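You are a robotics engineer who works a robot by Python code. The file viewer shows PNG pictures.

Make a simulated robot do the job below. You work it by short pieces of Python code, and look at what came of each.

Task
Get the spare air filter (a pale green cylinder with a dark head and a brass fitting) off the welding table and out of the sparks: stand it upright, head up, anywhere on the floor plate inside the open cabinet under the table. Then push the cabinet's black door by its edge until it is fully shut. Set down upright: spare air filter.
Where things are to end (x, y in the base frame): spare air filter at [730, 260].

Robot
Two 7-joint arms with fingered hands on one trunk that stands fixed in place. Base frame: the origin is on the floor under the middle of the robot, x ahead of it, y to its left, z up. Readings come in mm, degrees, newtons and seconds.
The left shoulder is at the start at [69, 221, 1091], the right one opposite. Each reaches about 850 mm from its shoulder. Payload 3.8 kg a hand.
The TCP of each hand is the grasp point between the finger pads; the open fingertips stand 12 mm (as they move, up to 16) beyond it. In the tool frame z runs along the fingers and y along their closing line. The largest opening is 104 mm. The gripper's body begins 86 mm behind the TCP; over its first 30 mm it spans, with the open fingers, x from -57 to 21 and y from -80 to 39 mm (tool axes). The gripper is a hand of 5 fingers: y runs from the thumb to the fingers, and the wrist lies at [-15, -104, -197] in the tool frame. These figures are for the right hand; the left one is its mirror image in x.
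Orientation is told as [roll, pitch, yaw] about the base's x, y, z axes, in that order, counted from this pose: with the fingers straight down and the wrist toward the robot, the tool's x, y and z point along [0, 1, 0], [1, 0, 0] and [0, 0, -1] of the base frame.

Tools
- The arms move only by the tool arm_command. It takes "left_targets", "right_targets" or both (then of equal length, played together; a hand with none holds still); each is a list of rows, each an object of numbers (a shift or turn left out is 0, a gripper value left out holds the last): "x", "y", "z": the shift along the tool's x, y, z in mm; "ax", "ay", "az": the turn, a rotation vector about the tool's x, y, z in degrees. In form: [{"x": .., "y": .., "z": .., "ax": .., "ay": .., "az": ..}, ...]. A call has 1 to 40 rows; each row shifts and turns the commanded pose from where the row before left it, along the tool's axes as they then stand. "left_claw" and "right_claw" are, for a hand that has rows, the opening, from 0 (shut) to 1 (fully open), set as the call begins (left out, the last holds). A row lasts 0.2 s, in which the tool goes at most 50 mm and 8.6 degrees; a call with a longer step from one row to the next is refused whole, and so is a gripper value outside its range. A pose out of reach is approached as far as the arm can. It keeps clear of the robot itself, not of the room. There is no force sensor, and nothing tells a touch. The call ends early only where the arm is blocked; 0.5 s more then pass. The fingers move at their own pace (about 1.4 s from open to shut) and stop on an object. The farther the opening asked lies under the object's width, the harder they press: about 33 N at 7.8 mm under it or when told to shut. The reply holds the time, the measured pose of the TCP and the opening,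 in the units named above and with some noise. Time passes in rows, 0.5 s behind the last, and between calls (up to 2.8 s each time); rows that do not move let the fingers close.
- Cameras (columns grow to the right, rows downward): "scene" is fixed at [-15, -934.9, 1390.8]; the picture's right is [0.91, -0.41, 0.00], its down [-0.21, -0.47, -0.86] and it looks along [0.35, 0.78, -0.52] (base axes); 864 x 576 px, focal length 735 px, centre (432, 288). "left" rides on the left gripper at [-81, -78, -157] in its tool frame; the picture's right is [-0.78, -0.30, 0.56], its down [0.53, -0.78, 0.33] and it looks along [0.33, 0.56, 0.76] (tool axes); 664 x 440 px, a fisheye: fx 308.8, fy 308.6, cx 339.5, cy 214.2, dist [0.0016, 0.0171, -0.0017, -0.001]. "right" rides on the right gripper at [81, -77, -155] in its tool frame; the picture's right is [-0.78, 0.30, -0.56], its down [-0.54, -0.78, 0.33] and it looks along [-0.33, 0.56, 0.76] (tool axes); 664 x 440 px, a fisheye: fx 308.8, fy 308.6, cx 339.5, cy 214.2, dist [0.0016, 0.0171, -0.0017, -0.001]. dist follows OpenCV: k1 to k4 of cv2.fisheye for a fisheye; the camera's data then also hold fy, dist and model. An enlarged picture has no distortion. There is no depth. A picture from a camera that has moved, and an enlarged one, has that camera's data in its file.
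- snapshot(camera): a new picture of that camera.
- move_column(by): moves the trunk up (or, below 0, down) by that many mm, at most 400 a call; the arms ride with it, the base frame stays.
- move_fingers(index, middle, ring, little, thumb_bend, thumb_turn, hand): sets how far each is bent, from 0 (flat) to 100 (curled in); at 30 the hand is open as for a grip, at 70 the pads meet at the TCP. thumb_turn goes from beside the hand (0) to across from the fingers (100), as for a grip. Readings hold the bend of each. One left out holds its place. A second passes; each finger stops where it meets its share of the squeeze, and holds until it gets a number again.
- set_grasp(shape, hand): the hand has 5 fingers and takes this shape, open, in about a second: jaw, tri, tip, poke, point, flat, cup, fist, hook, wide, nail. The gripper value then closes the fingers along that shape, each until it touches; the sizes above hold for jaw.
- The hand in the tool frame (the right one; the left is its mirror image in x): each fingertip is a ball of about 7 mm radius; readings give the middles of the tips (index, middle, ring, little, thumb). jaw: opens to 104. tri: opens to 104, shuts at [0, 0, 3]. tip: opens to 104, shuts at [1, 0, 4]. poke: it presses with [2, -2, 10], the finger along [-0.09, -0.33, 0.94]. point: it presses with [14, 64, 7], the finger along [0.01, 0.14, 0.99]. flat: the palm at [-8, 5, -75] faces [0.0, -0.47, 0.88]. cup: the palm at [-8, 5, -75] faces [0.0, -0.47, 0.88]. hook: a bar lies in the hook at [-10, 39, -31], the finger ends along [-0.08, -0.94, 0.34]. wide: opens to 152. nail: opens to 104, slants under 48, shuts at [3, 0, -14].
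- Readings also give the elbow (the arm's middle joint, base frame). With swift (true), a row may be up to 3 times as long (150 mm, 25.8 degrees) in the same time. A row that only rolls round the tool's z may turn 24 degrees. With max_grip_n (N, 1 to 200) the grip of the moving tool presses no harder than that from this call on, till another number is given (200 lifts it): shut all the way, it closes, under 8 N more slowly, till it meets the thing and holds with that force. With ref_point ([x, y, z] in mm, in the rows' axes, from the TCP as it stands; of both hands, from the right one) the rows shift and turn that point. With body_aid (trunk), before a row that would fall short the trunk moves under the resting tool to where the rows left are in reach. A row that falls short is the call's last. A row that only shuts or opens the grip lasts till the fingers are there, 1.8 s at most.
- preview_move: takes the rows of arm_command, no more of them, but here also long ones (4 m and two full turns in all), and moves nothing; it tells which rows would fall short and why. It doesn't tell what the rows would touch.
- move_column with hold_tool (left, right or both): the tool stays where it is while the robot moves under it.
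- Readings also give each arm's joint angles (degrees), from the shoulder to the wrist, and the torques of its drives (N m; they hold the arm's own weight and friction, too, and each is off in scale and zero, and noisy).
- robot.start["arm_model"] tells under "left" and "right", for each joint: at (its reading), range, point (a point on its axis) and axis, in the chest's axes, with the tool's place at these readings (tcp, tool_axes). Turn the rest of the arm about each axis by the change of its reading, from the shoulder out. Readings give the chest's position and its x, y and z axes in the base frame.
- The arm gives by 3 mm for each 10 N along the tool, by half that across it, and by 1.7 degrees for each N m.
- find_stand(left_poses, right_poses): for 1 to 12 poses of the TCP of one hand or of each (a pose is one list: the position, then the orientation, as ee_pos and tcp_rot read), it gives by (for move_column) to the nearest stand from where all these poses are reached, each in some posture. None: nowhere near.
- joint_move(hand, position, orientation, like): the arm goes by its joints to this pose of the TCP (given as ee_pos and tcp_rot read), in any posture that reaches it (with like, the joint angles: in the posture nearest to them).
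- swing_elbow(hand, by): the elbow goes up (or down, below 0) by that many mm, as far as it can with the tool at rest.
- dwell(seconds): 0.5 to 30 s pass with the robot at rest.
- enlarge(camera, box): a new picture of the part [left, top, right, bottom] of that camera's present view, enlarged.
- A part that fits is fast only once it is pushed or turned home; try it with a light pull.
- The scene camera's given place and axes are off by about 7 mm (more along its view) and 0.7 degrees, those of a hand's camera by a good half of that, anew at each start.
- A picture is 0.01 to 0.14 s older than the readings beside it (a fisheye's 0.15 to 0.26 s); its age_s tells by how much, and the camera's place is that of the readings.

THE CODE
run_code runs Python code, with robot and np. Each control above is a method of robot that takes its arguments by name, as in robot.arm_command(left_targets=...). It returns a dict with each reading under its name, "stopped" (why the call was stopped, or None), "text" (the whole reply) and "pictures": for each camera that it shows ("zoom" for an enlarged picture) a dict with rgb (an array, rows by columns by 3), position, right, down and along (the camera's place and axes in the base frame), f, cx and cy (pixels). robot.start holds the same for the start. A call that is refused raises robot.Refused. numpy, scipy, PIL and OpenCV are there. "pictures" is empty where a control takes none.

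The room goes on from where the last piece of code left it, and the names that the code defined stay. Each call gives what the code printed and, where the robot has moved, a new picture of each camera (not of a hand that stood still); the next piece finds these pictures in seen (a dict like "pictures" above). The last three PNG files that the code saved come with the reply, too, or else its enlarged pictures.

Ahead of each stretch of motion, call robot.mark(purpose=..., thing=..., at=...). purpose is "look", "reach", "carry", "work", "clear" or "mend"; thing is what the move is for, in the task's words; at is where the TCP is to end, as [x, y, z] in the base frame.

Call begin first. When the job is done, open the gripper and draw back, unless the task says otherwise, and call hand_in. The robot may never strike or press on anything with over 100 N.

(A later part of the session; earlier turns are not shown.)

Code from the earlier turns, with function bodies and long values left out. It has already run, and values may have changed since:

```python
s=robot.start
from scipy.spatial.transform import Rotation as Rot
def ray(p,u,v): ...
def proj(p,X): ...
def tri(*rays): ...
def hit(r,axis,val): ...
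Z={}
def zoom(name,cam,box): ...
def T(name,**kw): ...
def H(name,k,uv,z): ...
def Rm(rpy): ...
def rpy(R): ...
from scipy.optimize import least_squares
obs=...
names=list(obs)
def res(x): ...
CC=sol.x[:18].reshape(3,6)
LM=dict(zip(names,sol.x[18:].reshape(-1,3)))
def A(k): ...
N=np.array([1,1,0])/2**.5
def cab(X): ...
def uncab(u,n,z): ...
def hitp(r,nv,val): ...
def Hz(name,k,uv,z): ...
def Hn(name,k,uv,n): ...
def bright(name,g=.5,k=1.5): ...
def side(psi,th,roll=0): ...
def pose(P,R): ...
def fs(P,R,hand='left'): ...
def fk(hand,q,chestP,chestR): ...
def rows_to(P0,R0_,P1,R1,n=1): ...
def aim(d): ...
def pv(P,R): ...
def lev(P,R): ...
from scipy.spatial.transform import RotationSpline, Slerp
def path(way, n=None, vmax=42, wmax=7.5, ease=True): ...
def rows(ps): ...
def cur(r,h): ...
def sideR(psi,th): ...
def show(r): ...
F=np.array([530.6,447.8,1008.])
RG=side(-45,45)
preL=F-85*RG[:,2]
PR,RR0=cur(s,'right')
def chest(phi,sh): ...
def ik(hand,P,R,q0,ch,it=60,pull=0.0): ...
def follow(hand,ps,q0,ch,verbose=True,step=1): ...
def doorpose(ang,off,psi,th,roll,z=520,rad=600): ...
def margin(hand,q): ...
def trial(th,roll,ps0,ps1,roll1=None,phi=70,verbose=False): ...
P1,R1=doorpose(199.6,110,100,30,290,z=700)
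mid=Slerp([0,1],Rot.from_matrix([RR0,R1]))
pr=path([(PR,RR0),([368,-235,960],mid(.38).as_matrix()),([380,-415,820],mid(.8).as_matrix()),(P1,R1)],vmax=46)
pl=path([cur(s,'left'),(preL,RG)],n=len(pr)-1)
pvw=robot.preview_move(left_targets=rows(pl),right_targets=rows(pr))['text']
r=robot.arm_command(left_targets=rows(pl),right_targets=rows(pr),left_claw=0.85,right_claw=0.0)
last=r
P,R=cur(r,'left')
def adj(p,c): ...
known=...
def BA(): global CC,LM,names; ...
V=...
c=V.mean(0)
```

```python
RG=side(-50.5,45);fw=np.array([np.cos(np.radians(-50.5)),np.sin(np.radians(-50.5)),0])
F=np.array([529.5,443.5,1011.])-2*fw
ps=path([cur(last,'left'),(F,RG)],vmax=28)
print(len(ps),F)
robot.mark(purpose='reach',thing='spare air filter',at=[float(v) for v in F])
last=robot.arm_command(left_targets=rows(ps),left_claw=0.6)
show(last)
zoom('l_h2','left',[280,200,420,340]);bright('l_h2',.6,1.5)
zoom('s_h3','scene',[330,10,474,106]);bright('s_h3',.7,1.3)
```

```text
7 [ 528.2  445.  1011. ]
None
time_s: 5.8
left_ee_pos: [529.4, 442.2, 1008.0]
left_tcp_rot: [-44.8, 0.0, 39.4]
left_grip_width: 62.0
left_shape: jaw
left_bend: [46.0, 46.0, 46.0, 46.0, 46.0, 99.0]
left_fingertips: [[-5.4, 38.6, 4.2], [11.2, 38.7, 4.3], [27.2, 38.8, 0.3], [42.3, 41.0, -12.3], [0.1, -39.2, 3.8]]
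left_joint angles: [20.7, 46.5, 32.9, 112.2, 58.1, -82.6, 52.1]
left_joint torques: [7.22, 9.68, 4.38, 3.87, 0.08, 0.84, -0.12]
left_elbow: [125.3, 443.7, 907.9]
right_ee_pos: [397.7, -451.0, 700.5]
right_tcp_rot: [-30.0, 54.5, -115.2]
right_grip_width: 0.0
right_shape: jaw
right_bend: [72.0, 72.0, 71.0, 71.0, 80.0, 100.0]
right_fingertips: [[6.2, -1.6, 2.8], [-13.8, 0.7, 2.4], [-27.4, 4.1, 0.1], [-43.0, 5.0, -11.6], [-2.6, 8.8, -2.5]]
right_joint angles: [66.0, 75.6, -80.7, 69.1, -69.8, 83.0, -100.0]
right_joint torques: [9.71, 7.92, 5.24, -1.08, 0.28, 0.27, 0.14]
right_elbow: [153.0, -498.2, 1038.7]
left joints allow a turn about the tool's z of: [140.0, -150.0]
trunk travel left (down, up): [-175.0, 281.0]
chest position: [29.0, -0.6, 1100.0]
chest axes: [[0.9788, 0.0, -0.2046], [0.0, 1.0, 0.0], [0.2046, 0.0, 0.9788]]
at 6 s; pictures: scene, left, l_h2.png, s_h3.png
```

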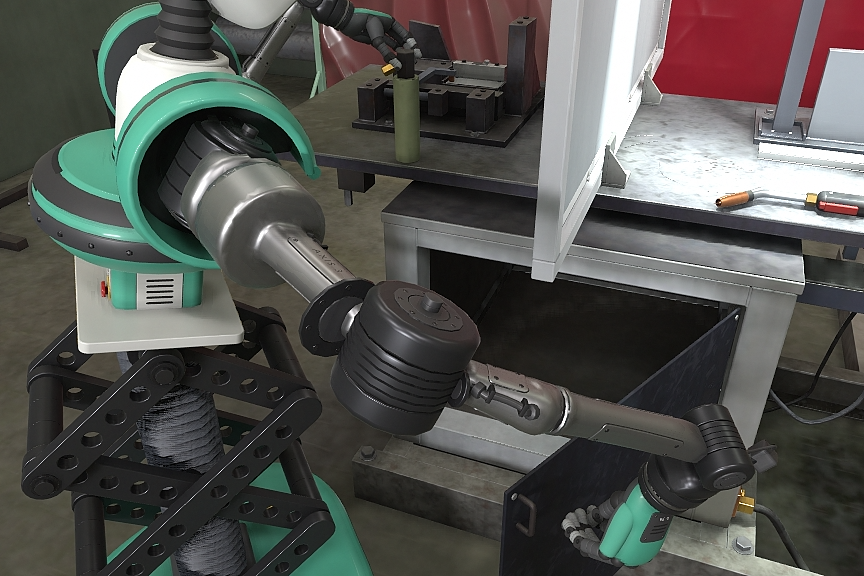

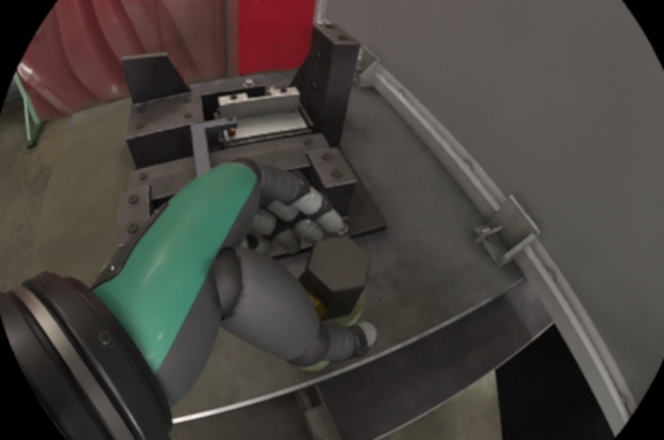

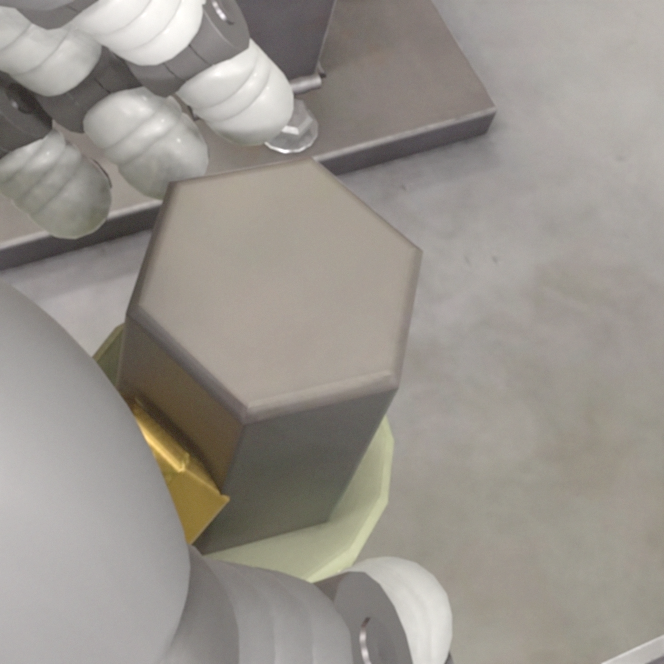

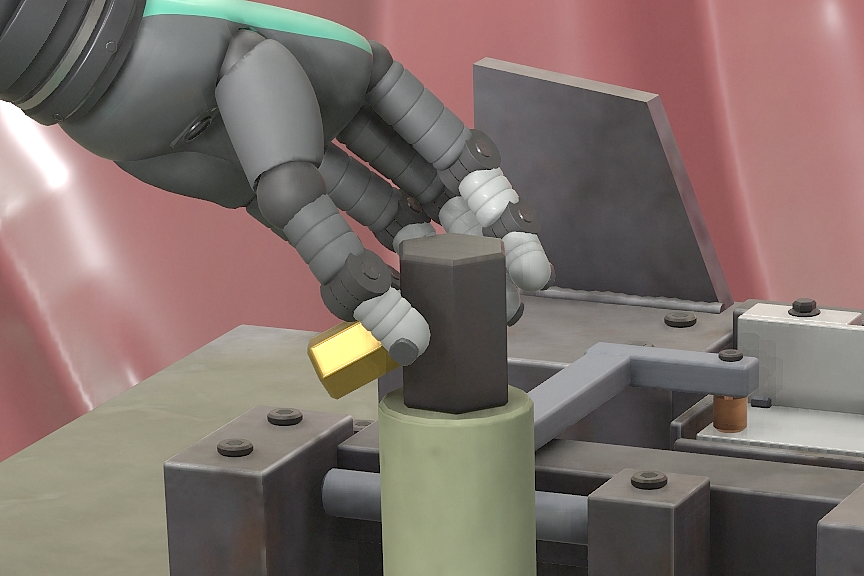

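```python
V=np.array([hit(ray(A('l_h2'),*uv),2,1024.4) for uv in[(169,183),(313,156),(421,252),(398,386),(246,420),(127,315)]])
c=V.mean(0);print(c,np.linalg.norm(V-c,axis=1),np.degrees(np.arctan2((V-c)[:,1],(V-c)[:,0])))
print(tri(ray(A('l_h2'),*np.mean([(169,183),(313,156),(421,252),(398,386),(246,420),(127,315)],0)),ray(A('s_h3'),453,248)))
P,R=cur(last,'left');lat=np.array([-fw[1],fw[0],0])
for t in last['left_fingertips']:
    X=P+R@np.array(t);print(round((X-c)@fw,1),round((X-c)@lat,1),round(X[2],1),proj(A('l_h2'),X),proj(A('s_h3'),X))
```

```text
[ 530.   445.6 1024.4] [20.3 20.6 20.  20.2 19.8 20.4] [  69.8    8.7  -50.9 -110.8 -170.3  130.4]
(array([ 529.9,  445.4, 1024.2]), array([0.4, 0.4]))
9.1 36.0 1008.8 [250.4 118.3] [527.9 274.2]
-2.6 36.1 997.1 [170.5 172.7] [498.  305.6]
-16.7 36.2 988.6 [ 80.7 216.3] [462.  325.8]
-36.3 38.5 986.9 [-44.7 232.8] [415.1 322.6]
4.8 -41.8 1005.2 [394.7 638.8] [404.3 339.4]
at 6 s; pictures: none, as the robot has not moved
```

```python
cmdL=(F+np.array([1,-1.5,-2.2]),RG)
G=cmdL[0]-2.3*fw+2.3*lat+[0,0,2]
robot.mark(purpose='reach',thing='spare air filter',at=[float(v) for v in G])
last=robot.arm_command(left_targets=rows_to(cmdL[0],RG,G,RG)+[{'x':0}]*3,left_claw=0.23)
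cmdL=(G,RG)
show(last)
zoom('l_h3','left',[280,200,420,340]);bright('l_h3',.6,1.5)
zoom('s_h4','scene',[320,10,500,180]);bright('s_h4',.7,1.3)
```

```text
None
time_s: 7.1
left_ee_pos: [528.4, 447.3, 1010.8]
left_tcp_rot: [-44.7, -0.1, 39.6]
left_grip_width: 30.0
left_shape: jaw
left_bend: [61.0, 58.0, 61.0, 62.0, 58.0, 100.0]
left_fingertips: [[-6.4, 20.1, 4.7], [11.5, 23.3, 2.7], [27.1, 18.7, -0.2], [42.8, 20.5, -12.0], [-0.5, -21.0, 1.9]]
left_joint angles: [21.0, 46.9, 33.2, 111.6, 58.5, -82.7, 51.7]
left_joint torques: [7.36, 10.44, 4.19, 4.36, 0.1, 1.09, -0.06]
left_elbow: [123.4, 442.8, 914.2]
right_ee_pos: [397.7, -450.9, 700.5]
right_tcp_rot: [-30.0, 54.5, -115.2]
right_grip_width: 0.0
right_shape: jaw
right_bend: [72.0, 72.0, 71.0, 71.0, 80.0, 100.0]
right_fingertips: [[6.2, -1.6, 2.8], [-13.8, 0.7, 2.4], [-27.4, 4.1, 0.1], [-43.0, 5.0, -11.6], [-2.6, 8.8, -2.5]]
right_joint angles: [66.0, 75.6, -80.7, 69.1, -69.8, 83.0, -100.0]
right_joint torques: [9.86, 8.45, 5.2, -0.89, 0.27, 0.27, 0.14]
right_elbow: [153.0, -498.2, 1038.7]
left joints allow a turn about the tool's z of: [140.0, -150.0]
trunk travel left (down, up): [-175.0, 281.0]
chest position: [29.0, -0.6, 1100.0]
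chest axes: [[0.9788, 0.0, -0.2046], [0.0, 1.0, 0.0], [0.2046, 0.0, 0.9788]]
at 7 s; pictures: scene, left, l_h3.png, s_h4.png
```

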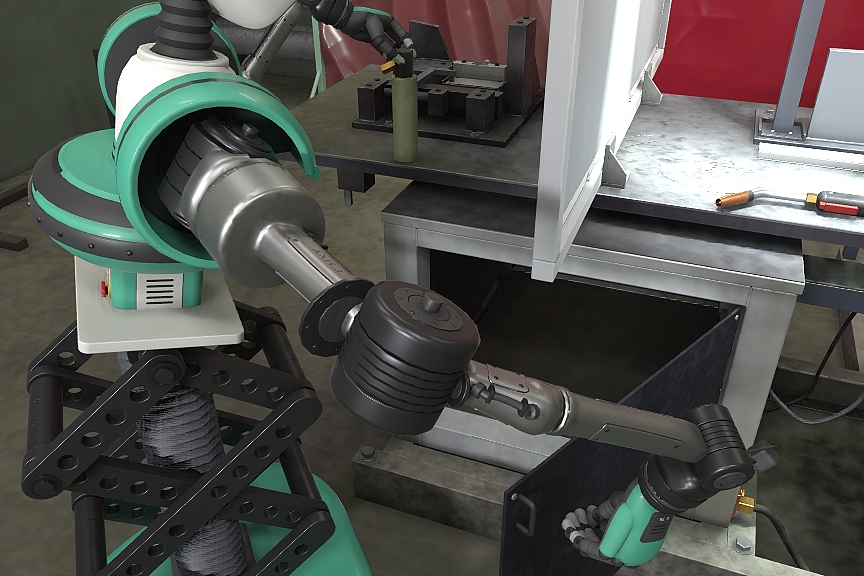

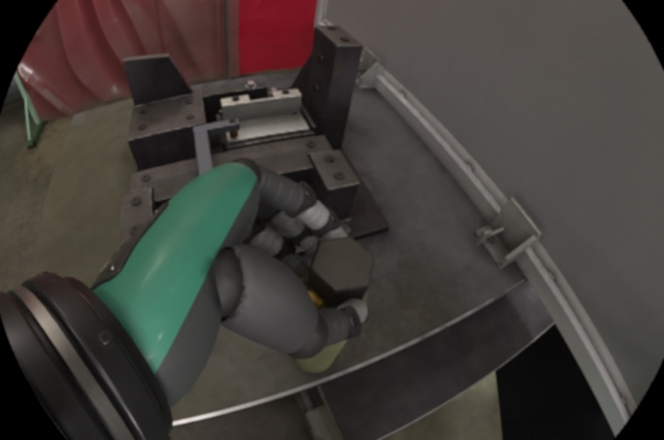

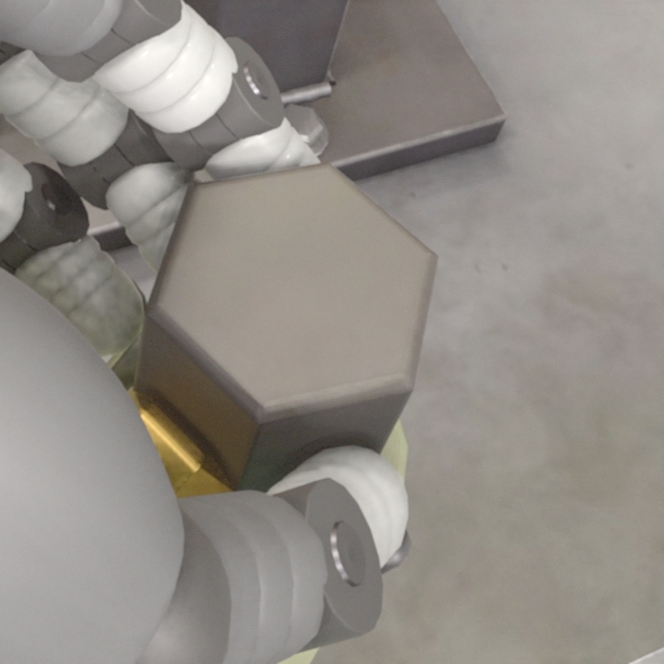

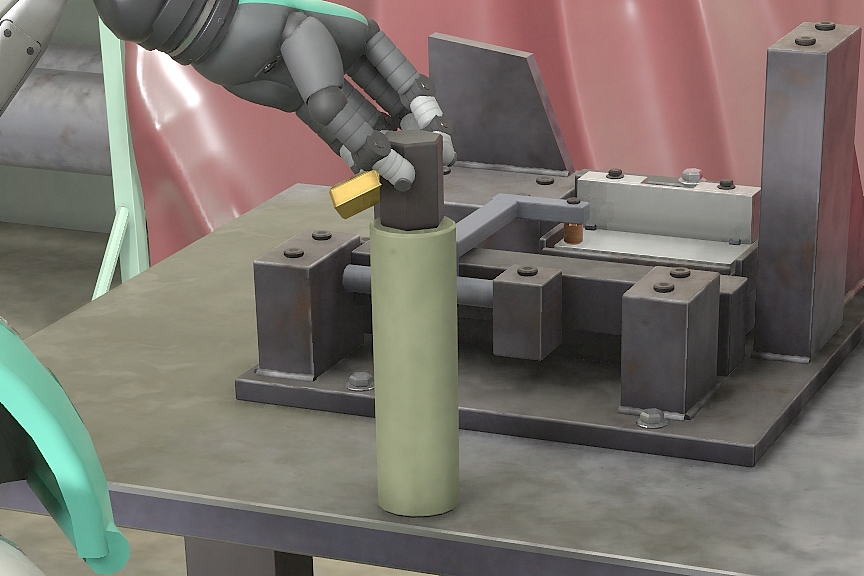

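```python
L1=G+[0,0,35]
robot.mark(purpose='carry',thing='spare air filter',at=[730,260,408])
last=robot.arm_command(left_targets=rows(path([cmdL,(L1,RG)],vmax=16)))
cmdL=(L1,RG)
show(last)
zoom('l_h4','left',[280,200,420,340]);bright('l_h4',.6,1.5)
zoom('s_h5','scene',[320,10,500,180]);bright('s_h5',.7,1.3)
```

```text
None
time_s: 8.6
left_ee_pos: [531.1, 447.3, 1045.2]
left_tcp_rot: [-44.7, 0.1, 39.6]
left_grip_width: 22.0
left_shape: jaw
left_bend: [62.0, 61.0, 61.0, 61.0, 62.0, 100.0]
left_fingertips: [[-6.1, 17.6, 3.3], [10.6, 19.4, 3.7], [28.0, 18.8, 1.5], [43.0, 21.0, -12.3], [-0.4, -18.3, 3.2]]
left_joint angles: [26.1, 51.2, 31.2, 109.8, 60.7, -85.4, 54.1]
left_joint torques: [7.69, 9.96, 4.44, 3.47, 0.03, 0.9, -0.16]
left_elbow: [134.5, 455.2, 933.1]
right_ee_pos: [399.5, -451.7, 701.3]
right_tcp_rot: [-30.1, 54.5, -115.8]
right_grip_width: 0.0
right_shape: jaw
right_bend: [72.0, 72.0, 71.0, 71.0, 80.0, 100.0]
right_fingertips: [[6.2, -1.6, 2.8], [-13.8, 0.7, 2.4], [-27.4, 4.1, 0.1], [-43.0, 5.0, -11.6], [-2.6, 8.8, -2.5]]
right_joint angles: [66.0, 75.7, -80.7, 69.2, -69.7, 82.9, -99.5]
right_joint torques: [10.26, 8.52, 5.5, -0.66, 0.23, 0.36, 0.18]
right_elbow: [153.0, -498.2, 1038.7]
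left joints allow a turn about the tool's z of: [130.0, -150.0]
trunk travel left (down, up): [-175.0, 281.0]
chest position: [29.2, -0.6, 1100.0]
chest axes: [[0.9788, 0.0, -0.2047], [0.0, 1.0, 0.0], [0.2047, 0.0, 0.9788]]
at 9 s; pictures: scene, left, l_h4.png, s_h5.png
```

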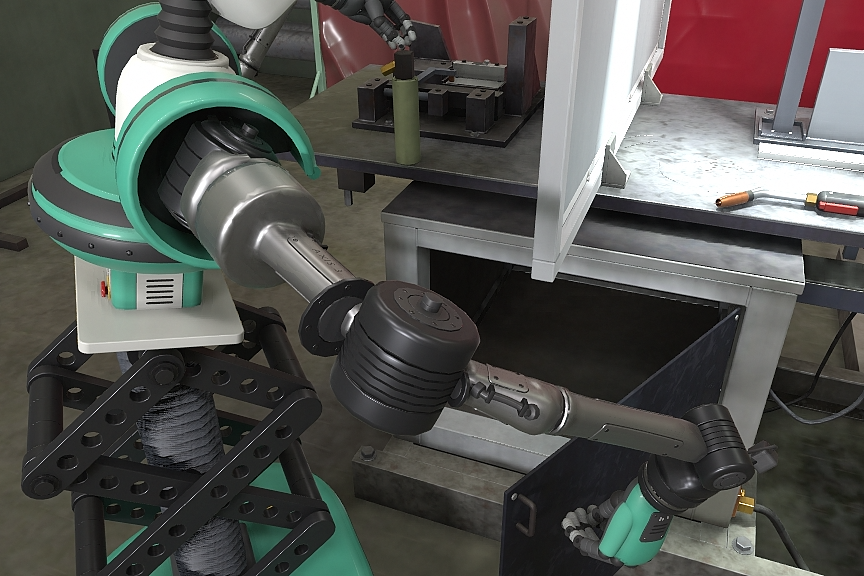

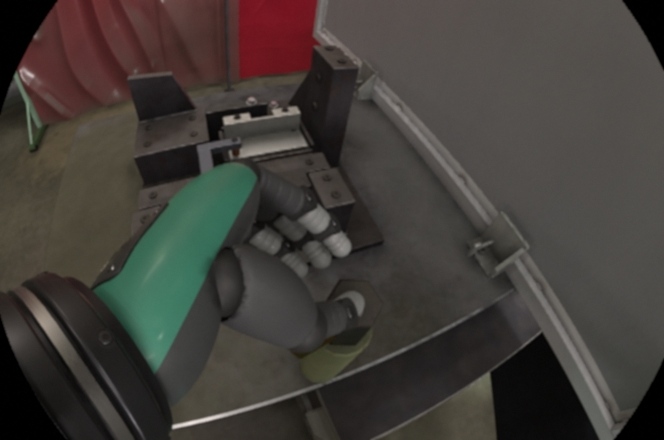

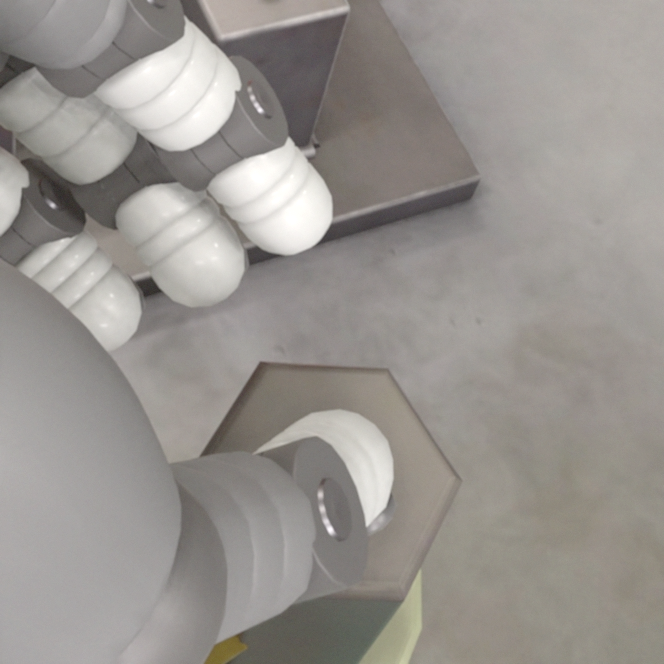

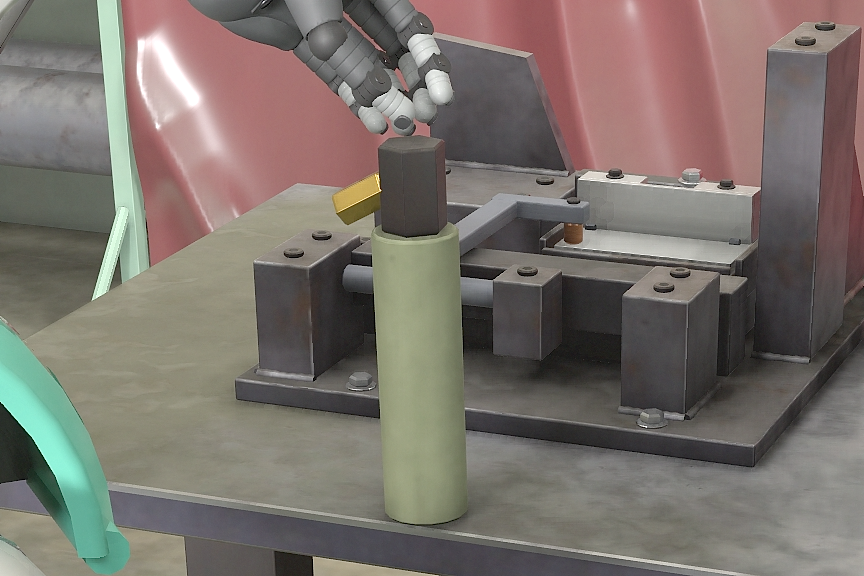

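```python
zoom('l_h5','left',[285,260,405,395]);bright('l_h5',.6,1.5)
zoom('s_h6','scene',[330,10,474,106]);bright('s_h6',.7,1.3)
zoom('s_b','scene',[335,100,479,196]);bright('s_b',.7,1.3)
```

```text
at 9 s; pictures: l_h5.png, s_h6.png, s_b.png
```

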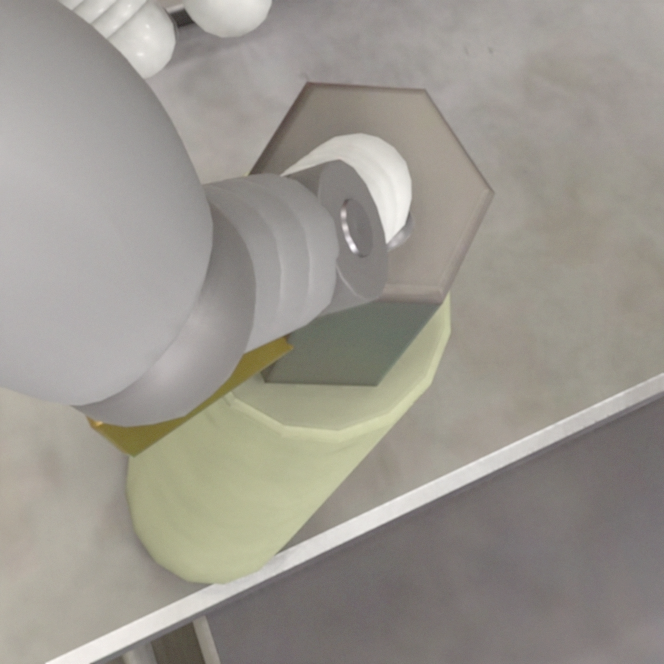

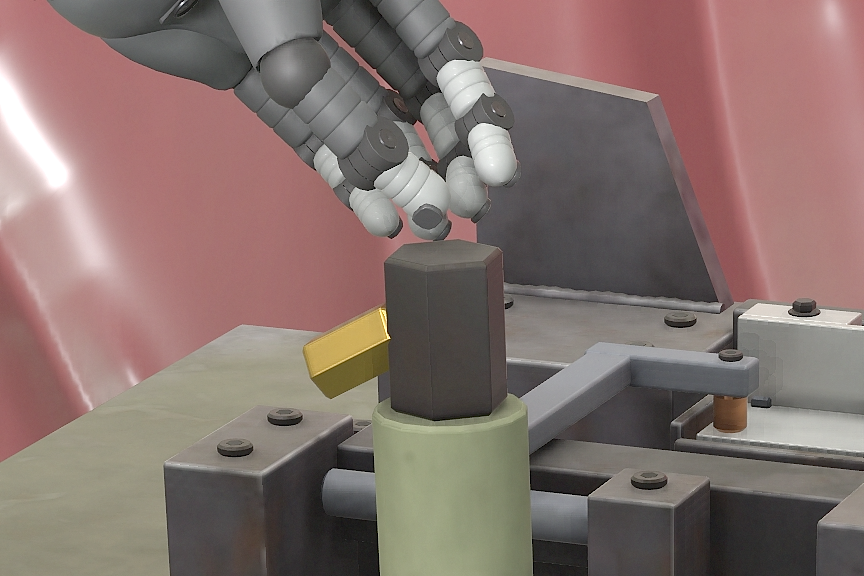

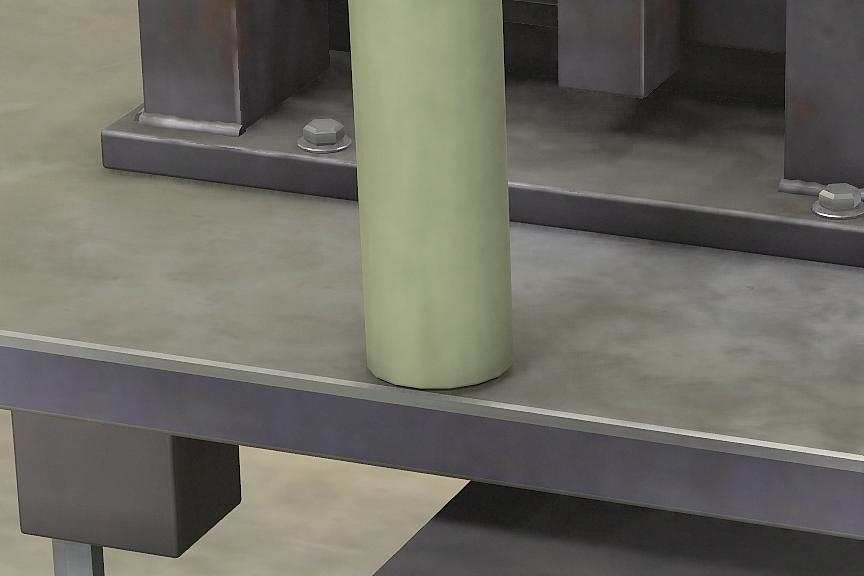

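```python
Xh,e=tri(ray(A('l_h5'),375,192),ray(A('s_h6'),444,255));print('head',Xh,e,cab(Xh))
V=np.array([hit(ray(A('l_h5'),*uv),2,Xh[2]) for uv in[(308,82),(426,89),(494,193),(442,303)]])
c=(V[0]+V[3])/2;print(c,np.linalg.norm(V-c,axis=1),np.degrees(np.arctan2((V-c)[:,1],(V-c)[:,0])))
Xb,e=tri(ray(A('l_h5'),205,505),ray(A('s_b'),440,364));print('bottom',Xb,e,cab(Xb))
print(Hz('bot','s_b',(440,364),801.5))
for uv in[(0,332),(860,455)]: Hz('edge','s_b',uv,801.5)
for uv in[(60,655),(660,376)]: Hz('edge','l_h5',uv,801.5)
print('brass tip',tri(ray(A('l_h5'),133,456),ray(A('s_h6'),331,398)))
P,R=cur(last,'left')
Lf=adj(seen['left'],CC[2])
for nm,a,b in[('thumb IP',(340,322),(372,158)),('thumb MCP',(303,332),(297,72))]:
    X,e=tri(ray(Lf,*a),ray(A('s_h6'),*b));print(nm,R.T@(X-P),e)
# silhouettes of thumb inner side on tool plane x=0
for uv in[(262,262),(285,283),(303,298),(318,310),(240,247)]:
    o,d=ray(Lf,*uv);t=((P-o)@R[:,0])/(d@R[:,0]);print(uv,R.T@(o+t*d-P))
r2=robot.snapshot(camera='scene');print(r2['text'])
```

```text
head [ 524.2  432.1 1026.9] [2.5 2.5] [ -73.8  127.1 1026.9]
[ 527.4  432.1 1026.9] [19.9 19.9 19.7 19.9] [  52.1   -7.5  -67.5 -127.9]
bottom [523.3 433.8 799.9] [2.8 2.8] [-75.7 127.7 799.9]
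bot [524.9 430.4 801.5] cab [-72.2 126.3 801.5]
[524.9 430.4 801.5]
edge [392.4 523.9 801.5] cab [-232.    98.8  801.5]
edge [623.2 296.8 801.5] cab [ 91.8 101.4 801.5]
edge [472.3 455.6 801.5] cab [-127.2  107.   801.5]
edge [612.3 314.5 801.5] cab [ 71.5 106.2 801.5]
brass tip (array([488. , 451.3, 978.6]), array([0.2, 0.2]))
thumb IP [ -0.1 -30.7 -17.5] [0.1 0.1]
thumb MCP [ -1.7 -37.9 -52. ] [0.7 0.7]
(262, 262) [ -0.   -5.5 -66.7]
(285, 283) [ -0.  -13.7 -54.1]
(303, 298) [ -0.  -19.9 -43.6]
(318, 310) [  0.  -25.3 -34.2]
(240, 247) [ -0.   -1.3 -78.7]
taken
at 9 s; pictures: none, as the robot has not moved
```

```python
psi=-43;RB=side(psi,35);fw=np.array([np.cos(np.radians(psi)),np.sin(np.radians(psi)),0]);lat=np.array([-fw[1],fw[0],0])
AX=np.array([525.5,431.5,0]);GB=AX+3*fw+[0,0,957]
sl=Slerp([0,1],Rot.from_matrix([cmdL[1],RB]))
d=GB-cmdL[0]
ps=[cmdL]+[(cmdL[0]+d*np.array([a,a,b]),sl(c_).as_matrix()) for a,b,c_ in[(0.05,0,.15),(.3,0,.4),(.65,.04,.7),(.9,.2,.9),(1,.45,1),(1,.72,1),(1,.92,1),(1,1,1)]]
print(robot.preview_move(left_targets=rows(ps))['text'][:60])
robot.mark(purpose='mend',thing='spare air filter',at=[float(v) for v in GB])
last=robot.arm_command(left_targets=rows(ps),left_claw=0.9)
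cmdL=(GB,RB);print(GB)
show(last)
zoom('l_h6','left',[220,150,420,380]);bright('l_h6',.6,1.5)
zoom('s_h7','scene',[330,30,474,126]);bright('s_h7',.7,1.3)
```

```text
every row is in reach
left fingertips at the last pose, as n
[527.7 429.5 957. ]
None
time_s: 11.2
left_ee_pos: [527.4, 428.6, 957.8]
left_tcp_rot: [-54.9, -0.1, 46.9]
left_grip_width: 94.4
left_shape: jaw
left_bend: [33.0, 34.0, 34.0, 36.0, 34.0, 98.0]
left_fingertips: [[-5.7, 53.4, 3.5], [11.3, 53.8, 4.1], [28.0, 53.3, 0.6], [41.9, 52.4, -15.9], [0.3, -55.0, 2.8]]
left_joint angles: [10.8, 31.6, 36.6, 119.9, 49.8, -71.6, 55.7]
left_joint torques: [6.76, 9.0, 3.1, 5.41, 0.11, 0.87, -0.12]
left_elbow: [87.9, 388.4, 854.6]
right_ee_pos: [399.5, -451.9, 701.7]
right_tcp_rot: [-30.0, 54.5, -115.8]
right_grip_width: 0.0
right_shape: jaw
right_bend: [72.0, 72.0, 71.0, 71.0, 80.0, 100.0]
right_fingertips: [[6.2, -1.6, 2.8], [-13.8, 0.7, 2.4], [-27.4, 4.1, 0.1], [-43.0, 5.0, -11.6], [-2.6, 8.8, -2.5]]
right_joint angles: [66.0, 75.7, -80.7, 69.2, -69.7, 82.9, -99.5]
right_joint torques: [9.57, 7.95, 5.18, -0.86, 0.3, 0.25, 0.13]
right_elbow: [155.3, -498.6, 1038.0]
left joints allow a turn about the tool's z of: [210.0, -120.0]
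trunk travel left (down, up): [-175.0, 281.0]
chest position: [29.0, -0.6, 1100.0]
chest axes: [[0.9789, 0.0, -0.2045], [0.0, 1.0, 0.0], [0.2045, 0.0, 0.9789]]
at 11 s; pictures: scene, left, l_h6.png, s_h7.png
```

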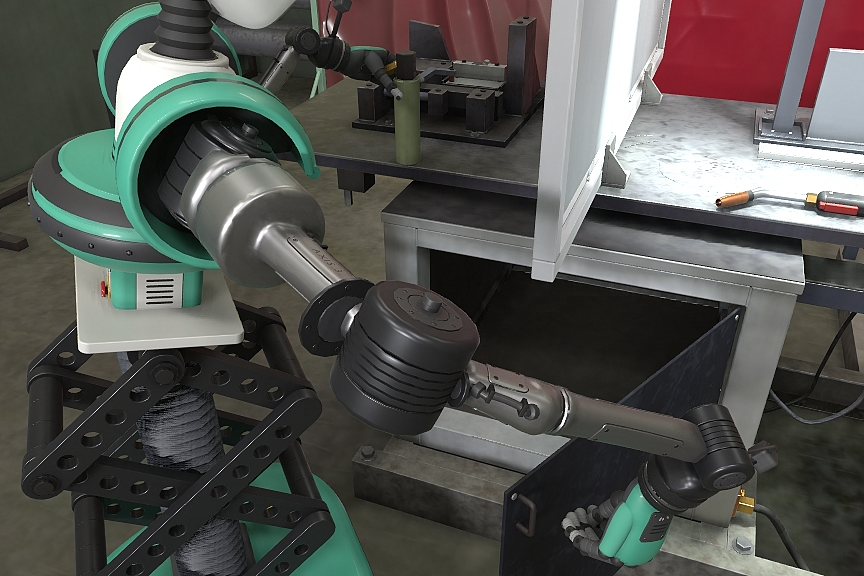

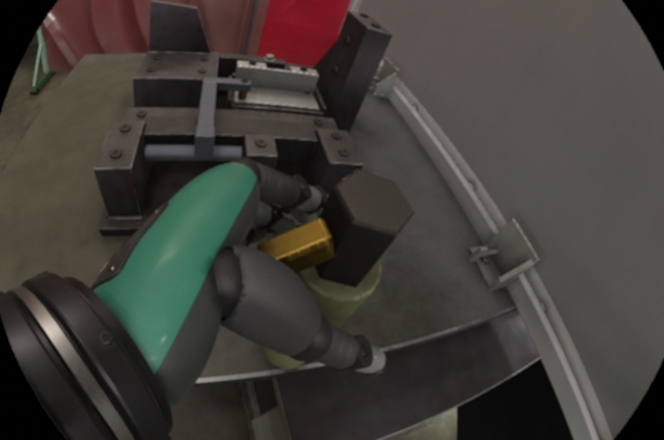

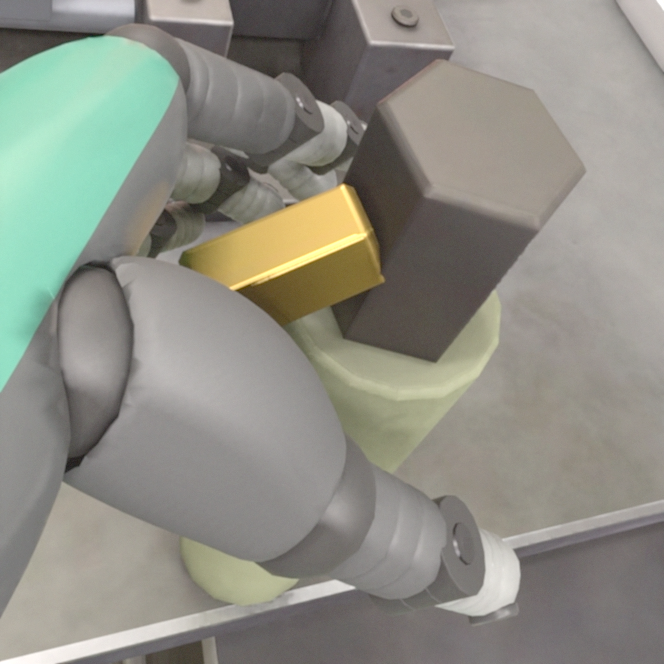

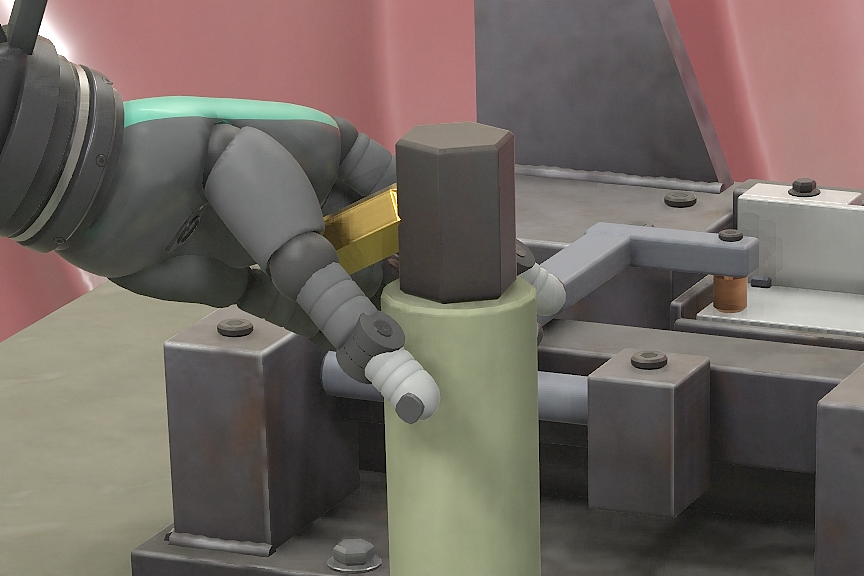

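```python
hv=[(440,59),(531,88),(586,171),(537,228),(428,194),(378,103)]
Xh,e=tri(ray(A('l_h6'),*np.mean(hv,0)),ray(A('s_h7'),455,137));print(Xh,e)
V=np.array([hit(ray(A('l_h6'),*uv),2,1025) for uv in hv]);c=V.mean(0);print(c,np.linalg.norm(V-c,axis=1),np.degrees(np.arctan2((V-c)[:,1],(V-c)[:,0])))
rim=np.array([hit(ray(A('l_h6'),*uv),2,975) for uv in[(499,305),(497,345),(465,390),(415,401),(362,394),(315,360)]])
f=least_squares(lambda x:np.linalg.norm(rim[:,:2]-x[:2],axis=1)-x[2],[525,430,27]);print('rim',f.x,f.fun)
P,R=cur(last,'left');c=np.r_[f.x[:2],0]
for t in last['left_fingertips']:
    X=P+R@np.array(t);print(round((X-c)@fw,1),round((X-c)@lat,1),round(X[2],1),proj(A('l_h6'),X),proj(A('s_h7'),X))
```

```text
[ 526.9  434.8 1024.5] [0.3 0.3]
[ 527.9  434.9 1025. ] [20.2 20.5 20.1 20.3 20.  20.2] [  51.    -5.3  -68.9 -128.8  173.9  112.5]
rim [525.6 434.3  25.7] [ 0.  -0.1  0.3 -0.4  0.3 -0.1]
11.4 50.4 960.5 [359.7 160.5] [540.9 294.5]
2.1 50.9 946.3 [315.4 192.4] [516.6 333.1]
-10.4 50.4 934.6 [265.3 220.5] [483.1 363.6]
-31.9 49.6 932.8 [189.8 231.9] [424.7 363.9]
7.2 -57.9 955.8 [482.6 584.4] [413.7 397.9]
at 11 s; pictures: none, as the robot has not moved
```

```python
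G2=GB+3.3*lat-0.7*fw
robot.mark(purpose='mend',thing='spare air filter',at=[float(v) for v in G2])
last=robot.arm_command(left_targets=rows_to(GB,RB,G2,RB)+[{'x':0}]*5,left_claw=0.3)
cmdL=(G2,RB);print(G2)
show(last)
zoom('l_h7','left',[220,150,420,380]);bright('l_h7',.6,1.5)
zoom('s_h8','scene',[320,10,500,180]);bright('s_h8',.7,1.3)
```

```text
[529.4 432.3 957. ]
None
time_s: 12.8
left_ee_pos: [531.0, 432.5, 957.9]
left_tcp_rot: [-54.9, -0.4, 46.8]
left_grip_width: 36.9
left_shape: jaw
left_bend: [55.0, 53.0, 55.0, 57.0, 55.0, 100.0]
left_fingertips: [[-5.7, 27.6, 4.2], [11.6, 28.3, 3.2], [28.0, 27.0, 0.7], [43.6, 26.1, -11.8], [-1.4, -29.5, 2.5]]
left_joint angles: [11.3, 32.0, 36.4, 119.1, 49.9, -71.3, 55.4]
left_joint torques: [6.11, 8.08, 3.04, 5.49, 0.29, 0.85, -0.02]
left_elbow: [91.6, 392.9, 854.0]
right_ee_pos: [399.6, -451.7, 701.7]
right_tcp_rot: [-30.0, 54.5, -115.8]
right_grip_width: 0.0
right_shape: jaw
right_bend: [72.0, 72.0, 71.0, 71.0, 80.0, 100.0]
right_fingertips: [[6.2, -1.6, 2.8], [-13.8, 0.7, 2.4], [-27.4, 4.1, 0.1], [-43.0, 5.0, -11.6], [-2.6, 8.8, -2.5]]
right_joint angles: [66.0, 75.7, -80.7, 69.2, -69.7, 82.9, -99.5]
right_joint torques: [9.79, 8.25, 5.31, -1.03, 0.27, 0.28, 0.13]
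right_elbow: [155.3, -498.6, 1038.0]
left joints allow a turn about the tool's z of: [210.0, -130.0]
trunk travel left (down, up): [-175.0, 281.0]
chest position: [29.1, -0.5, 1100.0]
chest axes: [[0.9788, 0.0, -0.2047], [0.0, 1.0, -0.0001], [0.2047, 0.0001, 0.9788]]
at 13 s; pictures: scene, left, l_h7.png, s_h8.png
```

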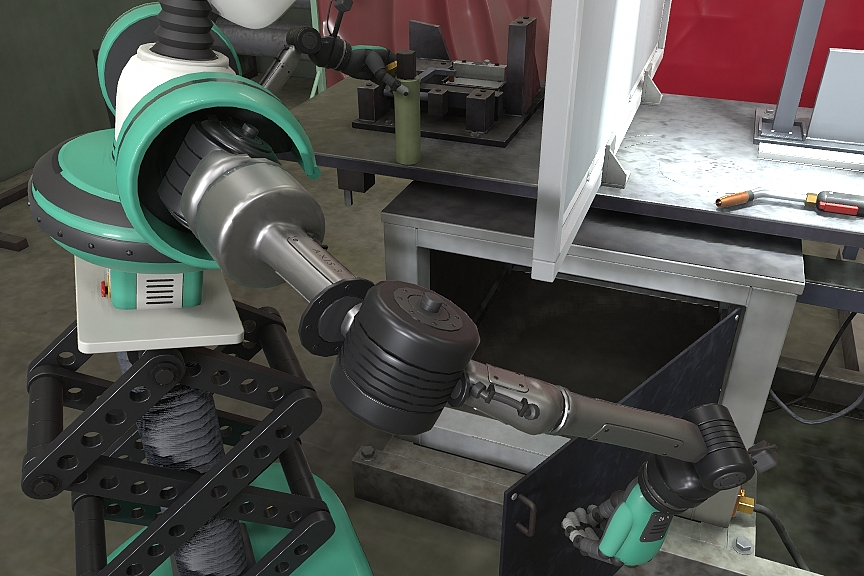

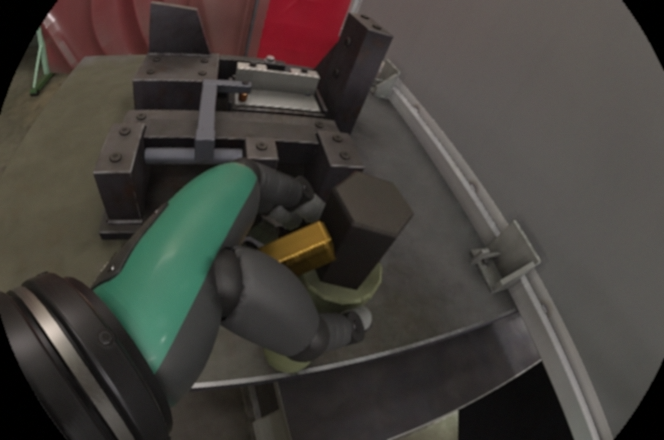

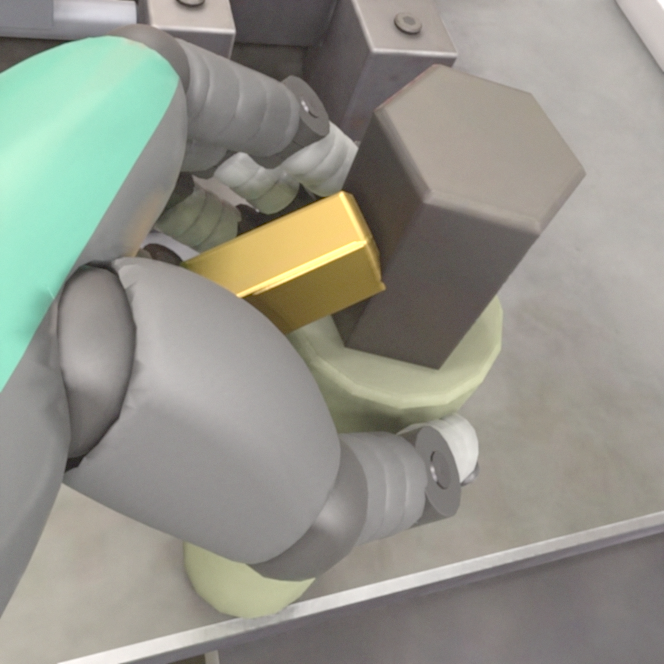

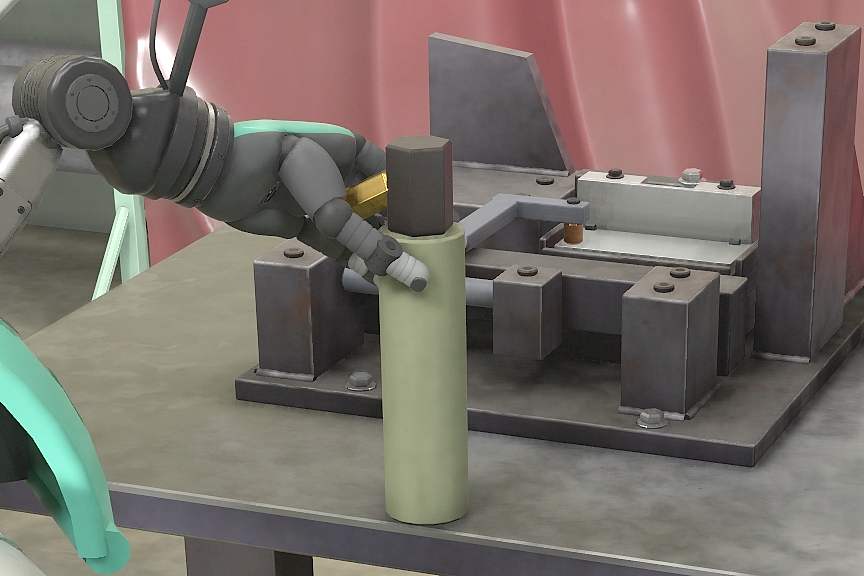

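```python
L1=G2+8*N+[0,0,14]
robot.mark(purpose='carry',thing='spare air filter',at=[730,260,354])
ps=[cmdL]*5+[(G2+[0,0,3],RB),(G2+3*N+[0,0,9],RB),(L1,RB),(L1,RB)]
last=robot.arm_command(left_targets=rows(ps),left_claw=0.0)
cmdL=(L1,RB);print(L1)
show(last)
zoom('l_h8','left',[220,150,420,380]);bright('l_h8',.6,1.5)
zoom('s_h9','scene',[320,10,500,180]);bright('s_h9',.7,1.3)
```

```text
[535.1 438.  971. ]
None
time_s: 15.2
left_ee_pos: [534.1, 438.6, 972.3]
left_tcp_rot: [-54.9, -0.1, 46.9]
left_grip_width: 34.5
left_shape: jaw
left_bend: [56.0, 53.0, 56.0, 59.0, 55.0, 100.0]
left_fingertips: [[-6.1, 25.3, 3.4], [11.6, 28.3, 3.2], [27.5, 25.1, 0.1], [43.6, 24.3, -12.5], [0.4, -30.2, 3.6]]
left_joint angles: [13.5, 34.1, 36.2, 117.7, 50.7, -72.8, 56.2]
left_joint torques: [8.34, 9.49, 4.54, 6.75, 0.38, 1.63, 0.04]
left_elbow: [97.0, 401.0, 860.6]
right_ee_pos: [399.8, -451.7, 701.7]
right_tcp_rot: [-30.0, 54.5, -115.8]
right_grip_width: 0.0
right_shape: jaw
right_bend: [72.0, 72.0, 71.0, 71.0, 80.0, 100.0]
right_fingertips: [[6.2, -1.6, 2.8], [-13.8, 0.7, 2.4], [-27.4, 4.1, 0.1], [-43.0, 5.0, -11.6], [-2.6, 8.8, -2.5]]
right_joint angles: [66.0, 75.7, -80.7, 69.2, -69.7, 83.0, -99.5]
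right_joint torques: [9.81, 7.66, 5.15, -1.06, 0.27, 0.25, 0.15]
right_elbow: [155.3, -498.6, 1038.0]
left joints allow a turn about the tool's z of: [200.0, -130.0]
trunk travel left (down, up): [-175.0, 281.0]
chest position: [29.4, -0.3, 1100.0]
chest axes: [[0.9788, -0.0001, -0.205], [0.0, 1.0, -0.0003], [0.205, 0.0003, 0.9788]]
at 15 s; pictures: scene, left, l_h8.png, s_h9.png
```

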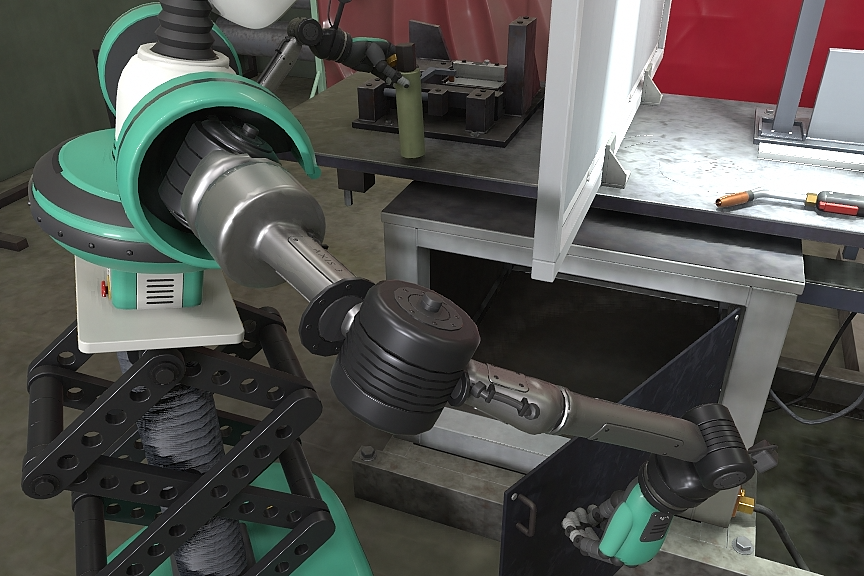

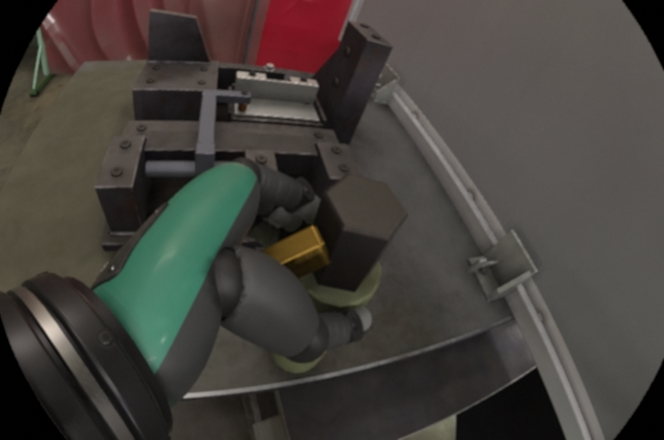

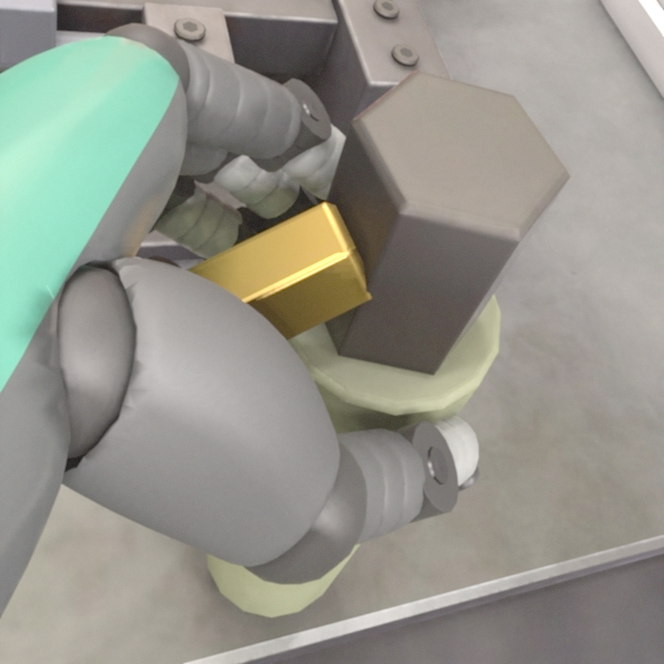

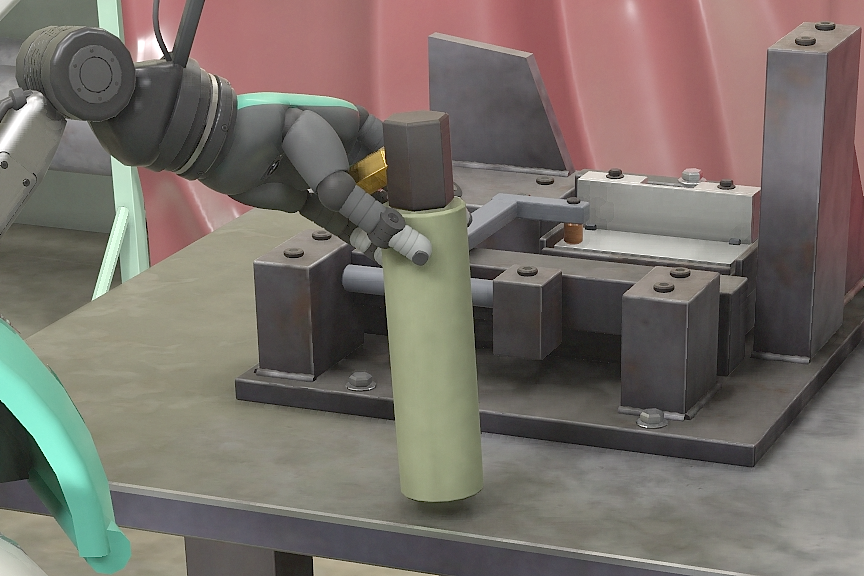

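```python
last=robot.dwell(seconds=1.5)
print(last['left_grip_width'],last['left_fingertips'],last['left_joint torques'],last['left_ee_pos'])
zoom('l_h9','left',[220,150,420,380]);bright('l_h9',.6,1.5)
zoom('s_h10','scene',[320,10,500,180]);bright('s_h10',.7,1.3)
```

```text
34.8 [[-6.1, 25.3, 3.4], [11.1, 28.8, 4.2], [27.5, 25.1, 0.1], [43.6, 24.3, -12.5], [0.4, -30.2, 3.6]] [8.59, 9.97, 4.34, 6.46, 0.42, 1.69, -0.01] [534.1, 438.6, 972.1]
at 17 s; pictures: scene, l_h9.png, s_h10.png
```

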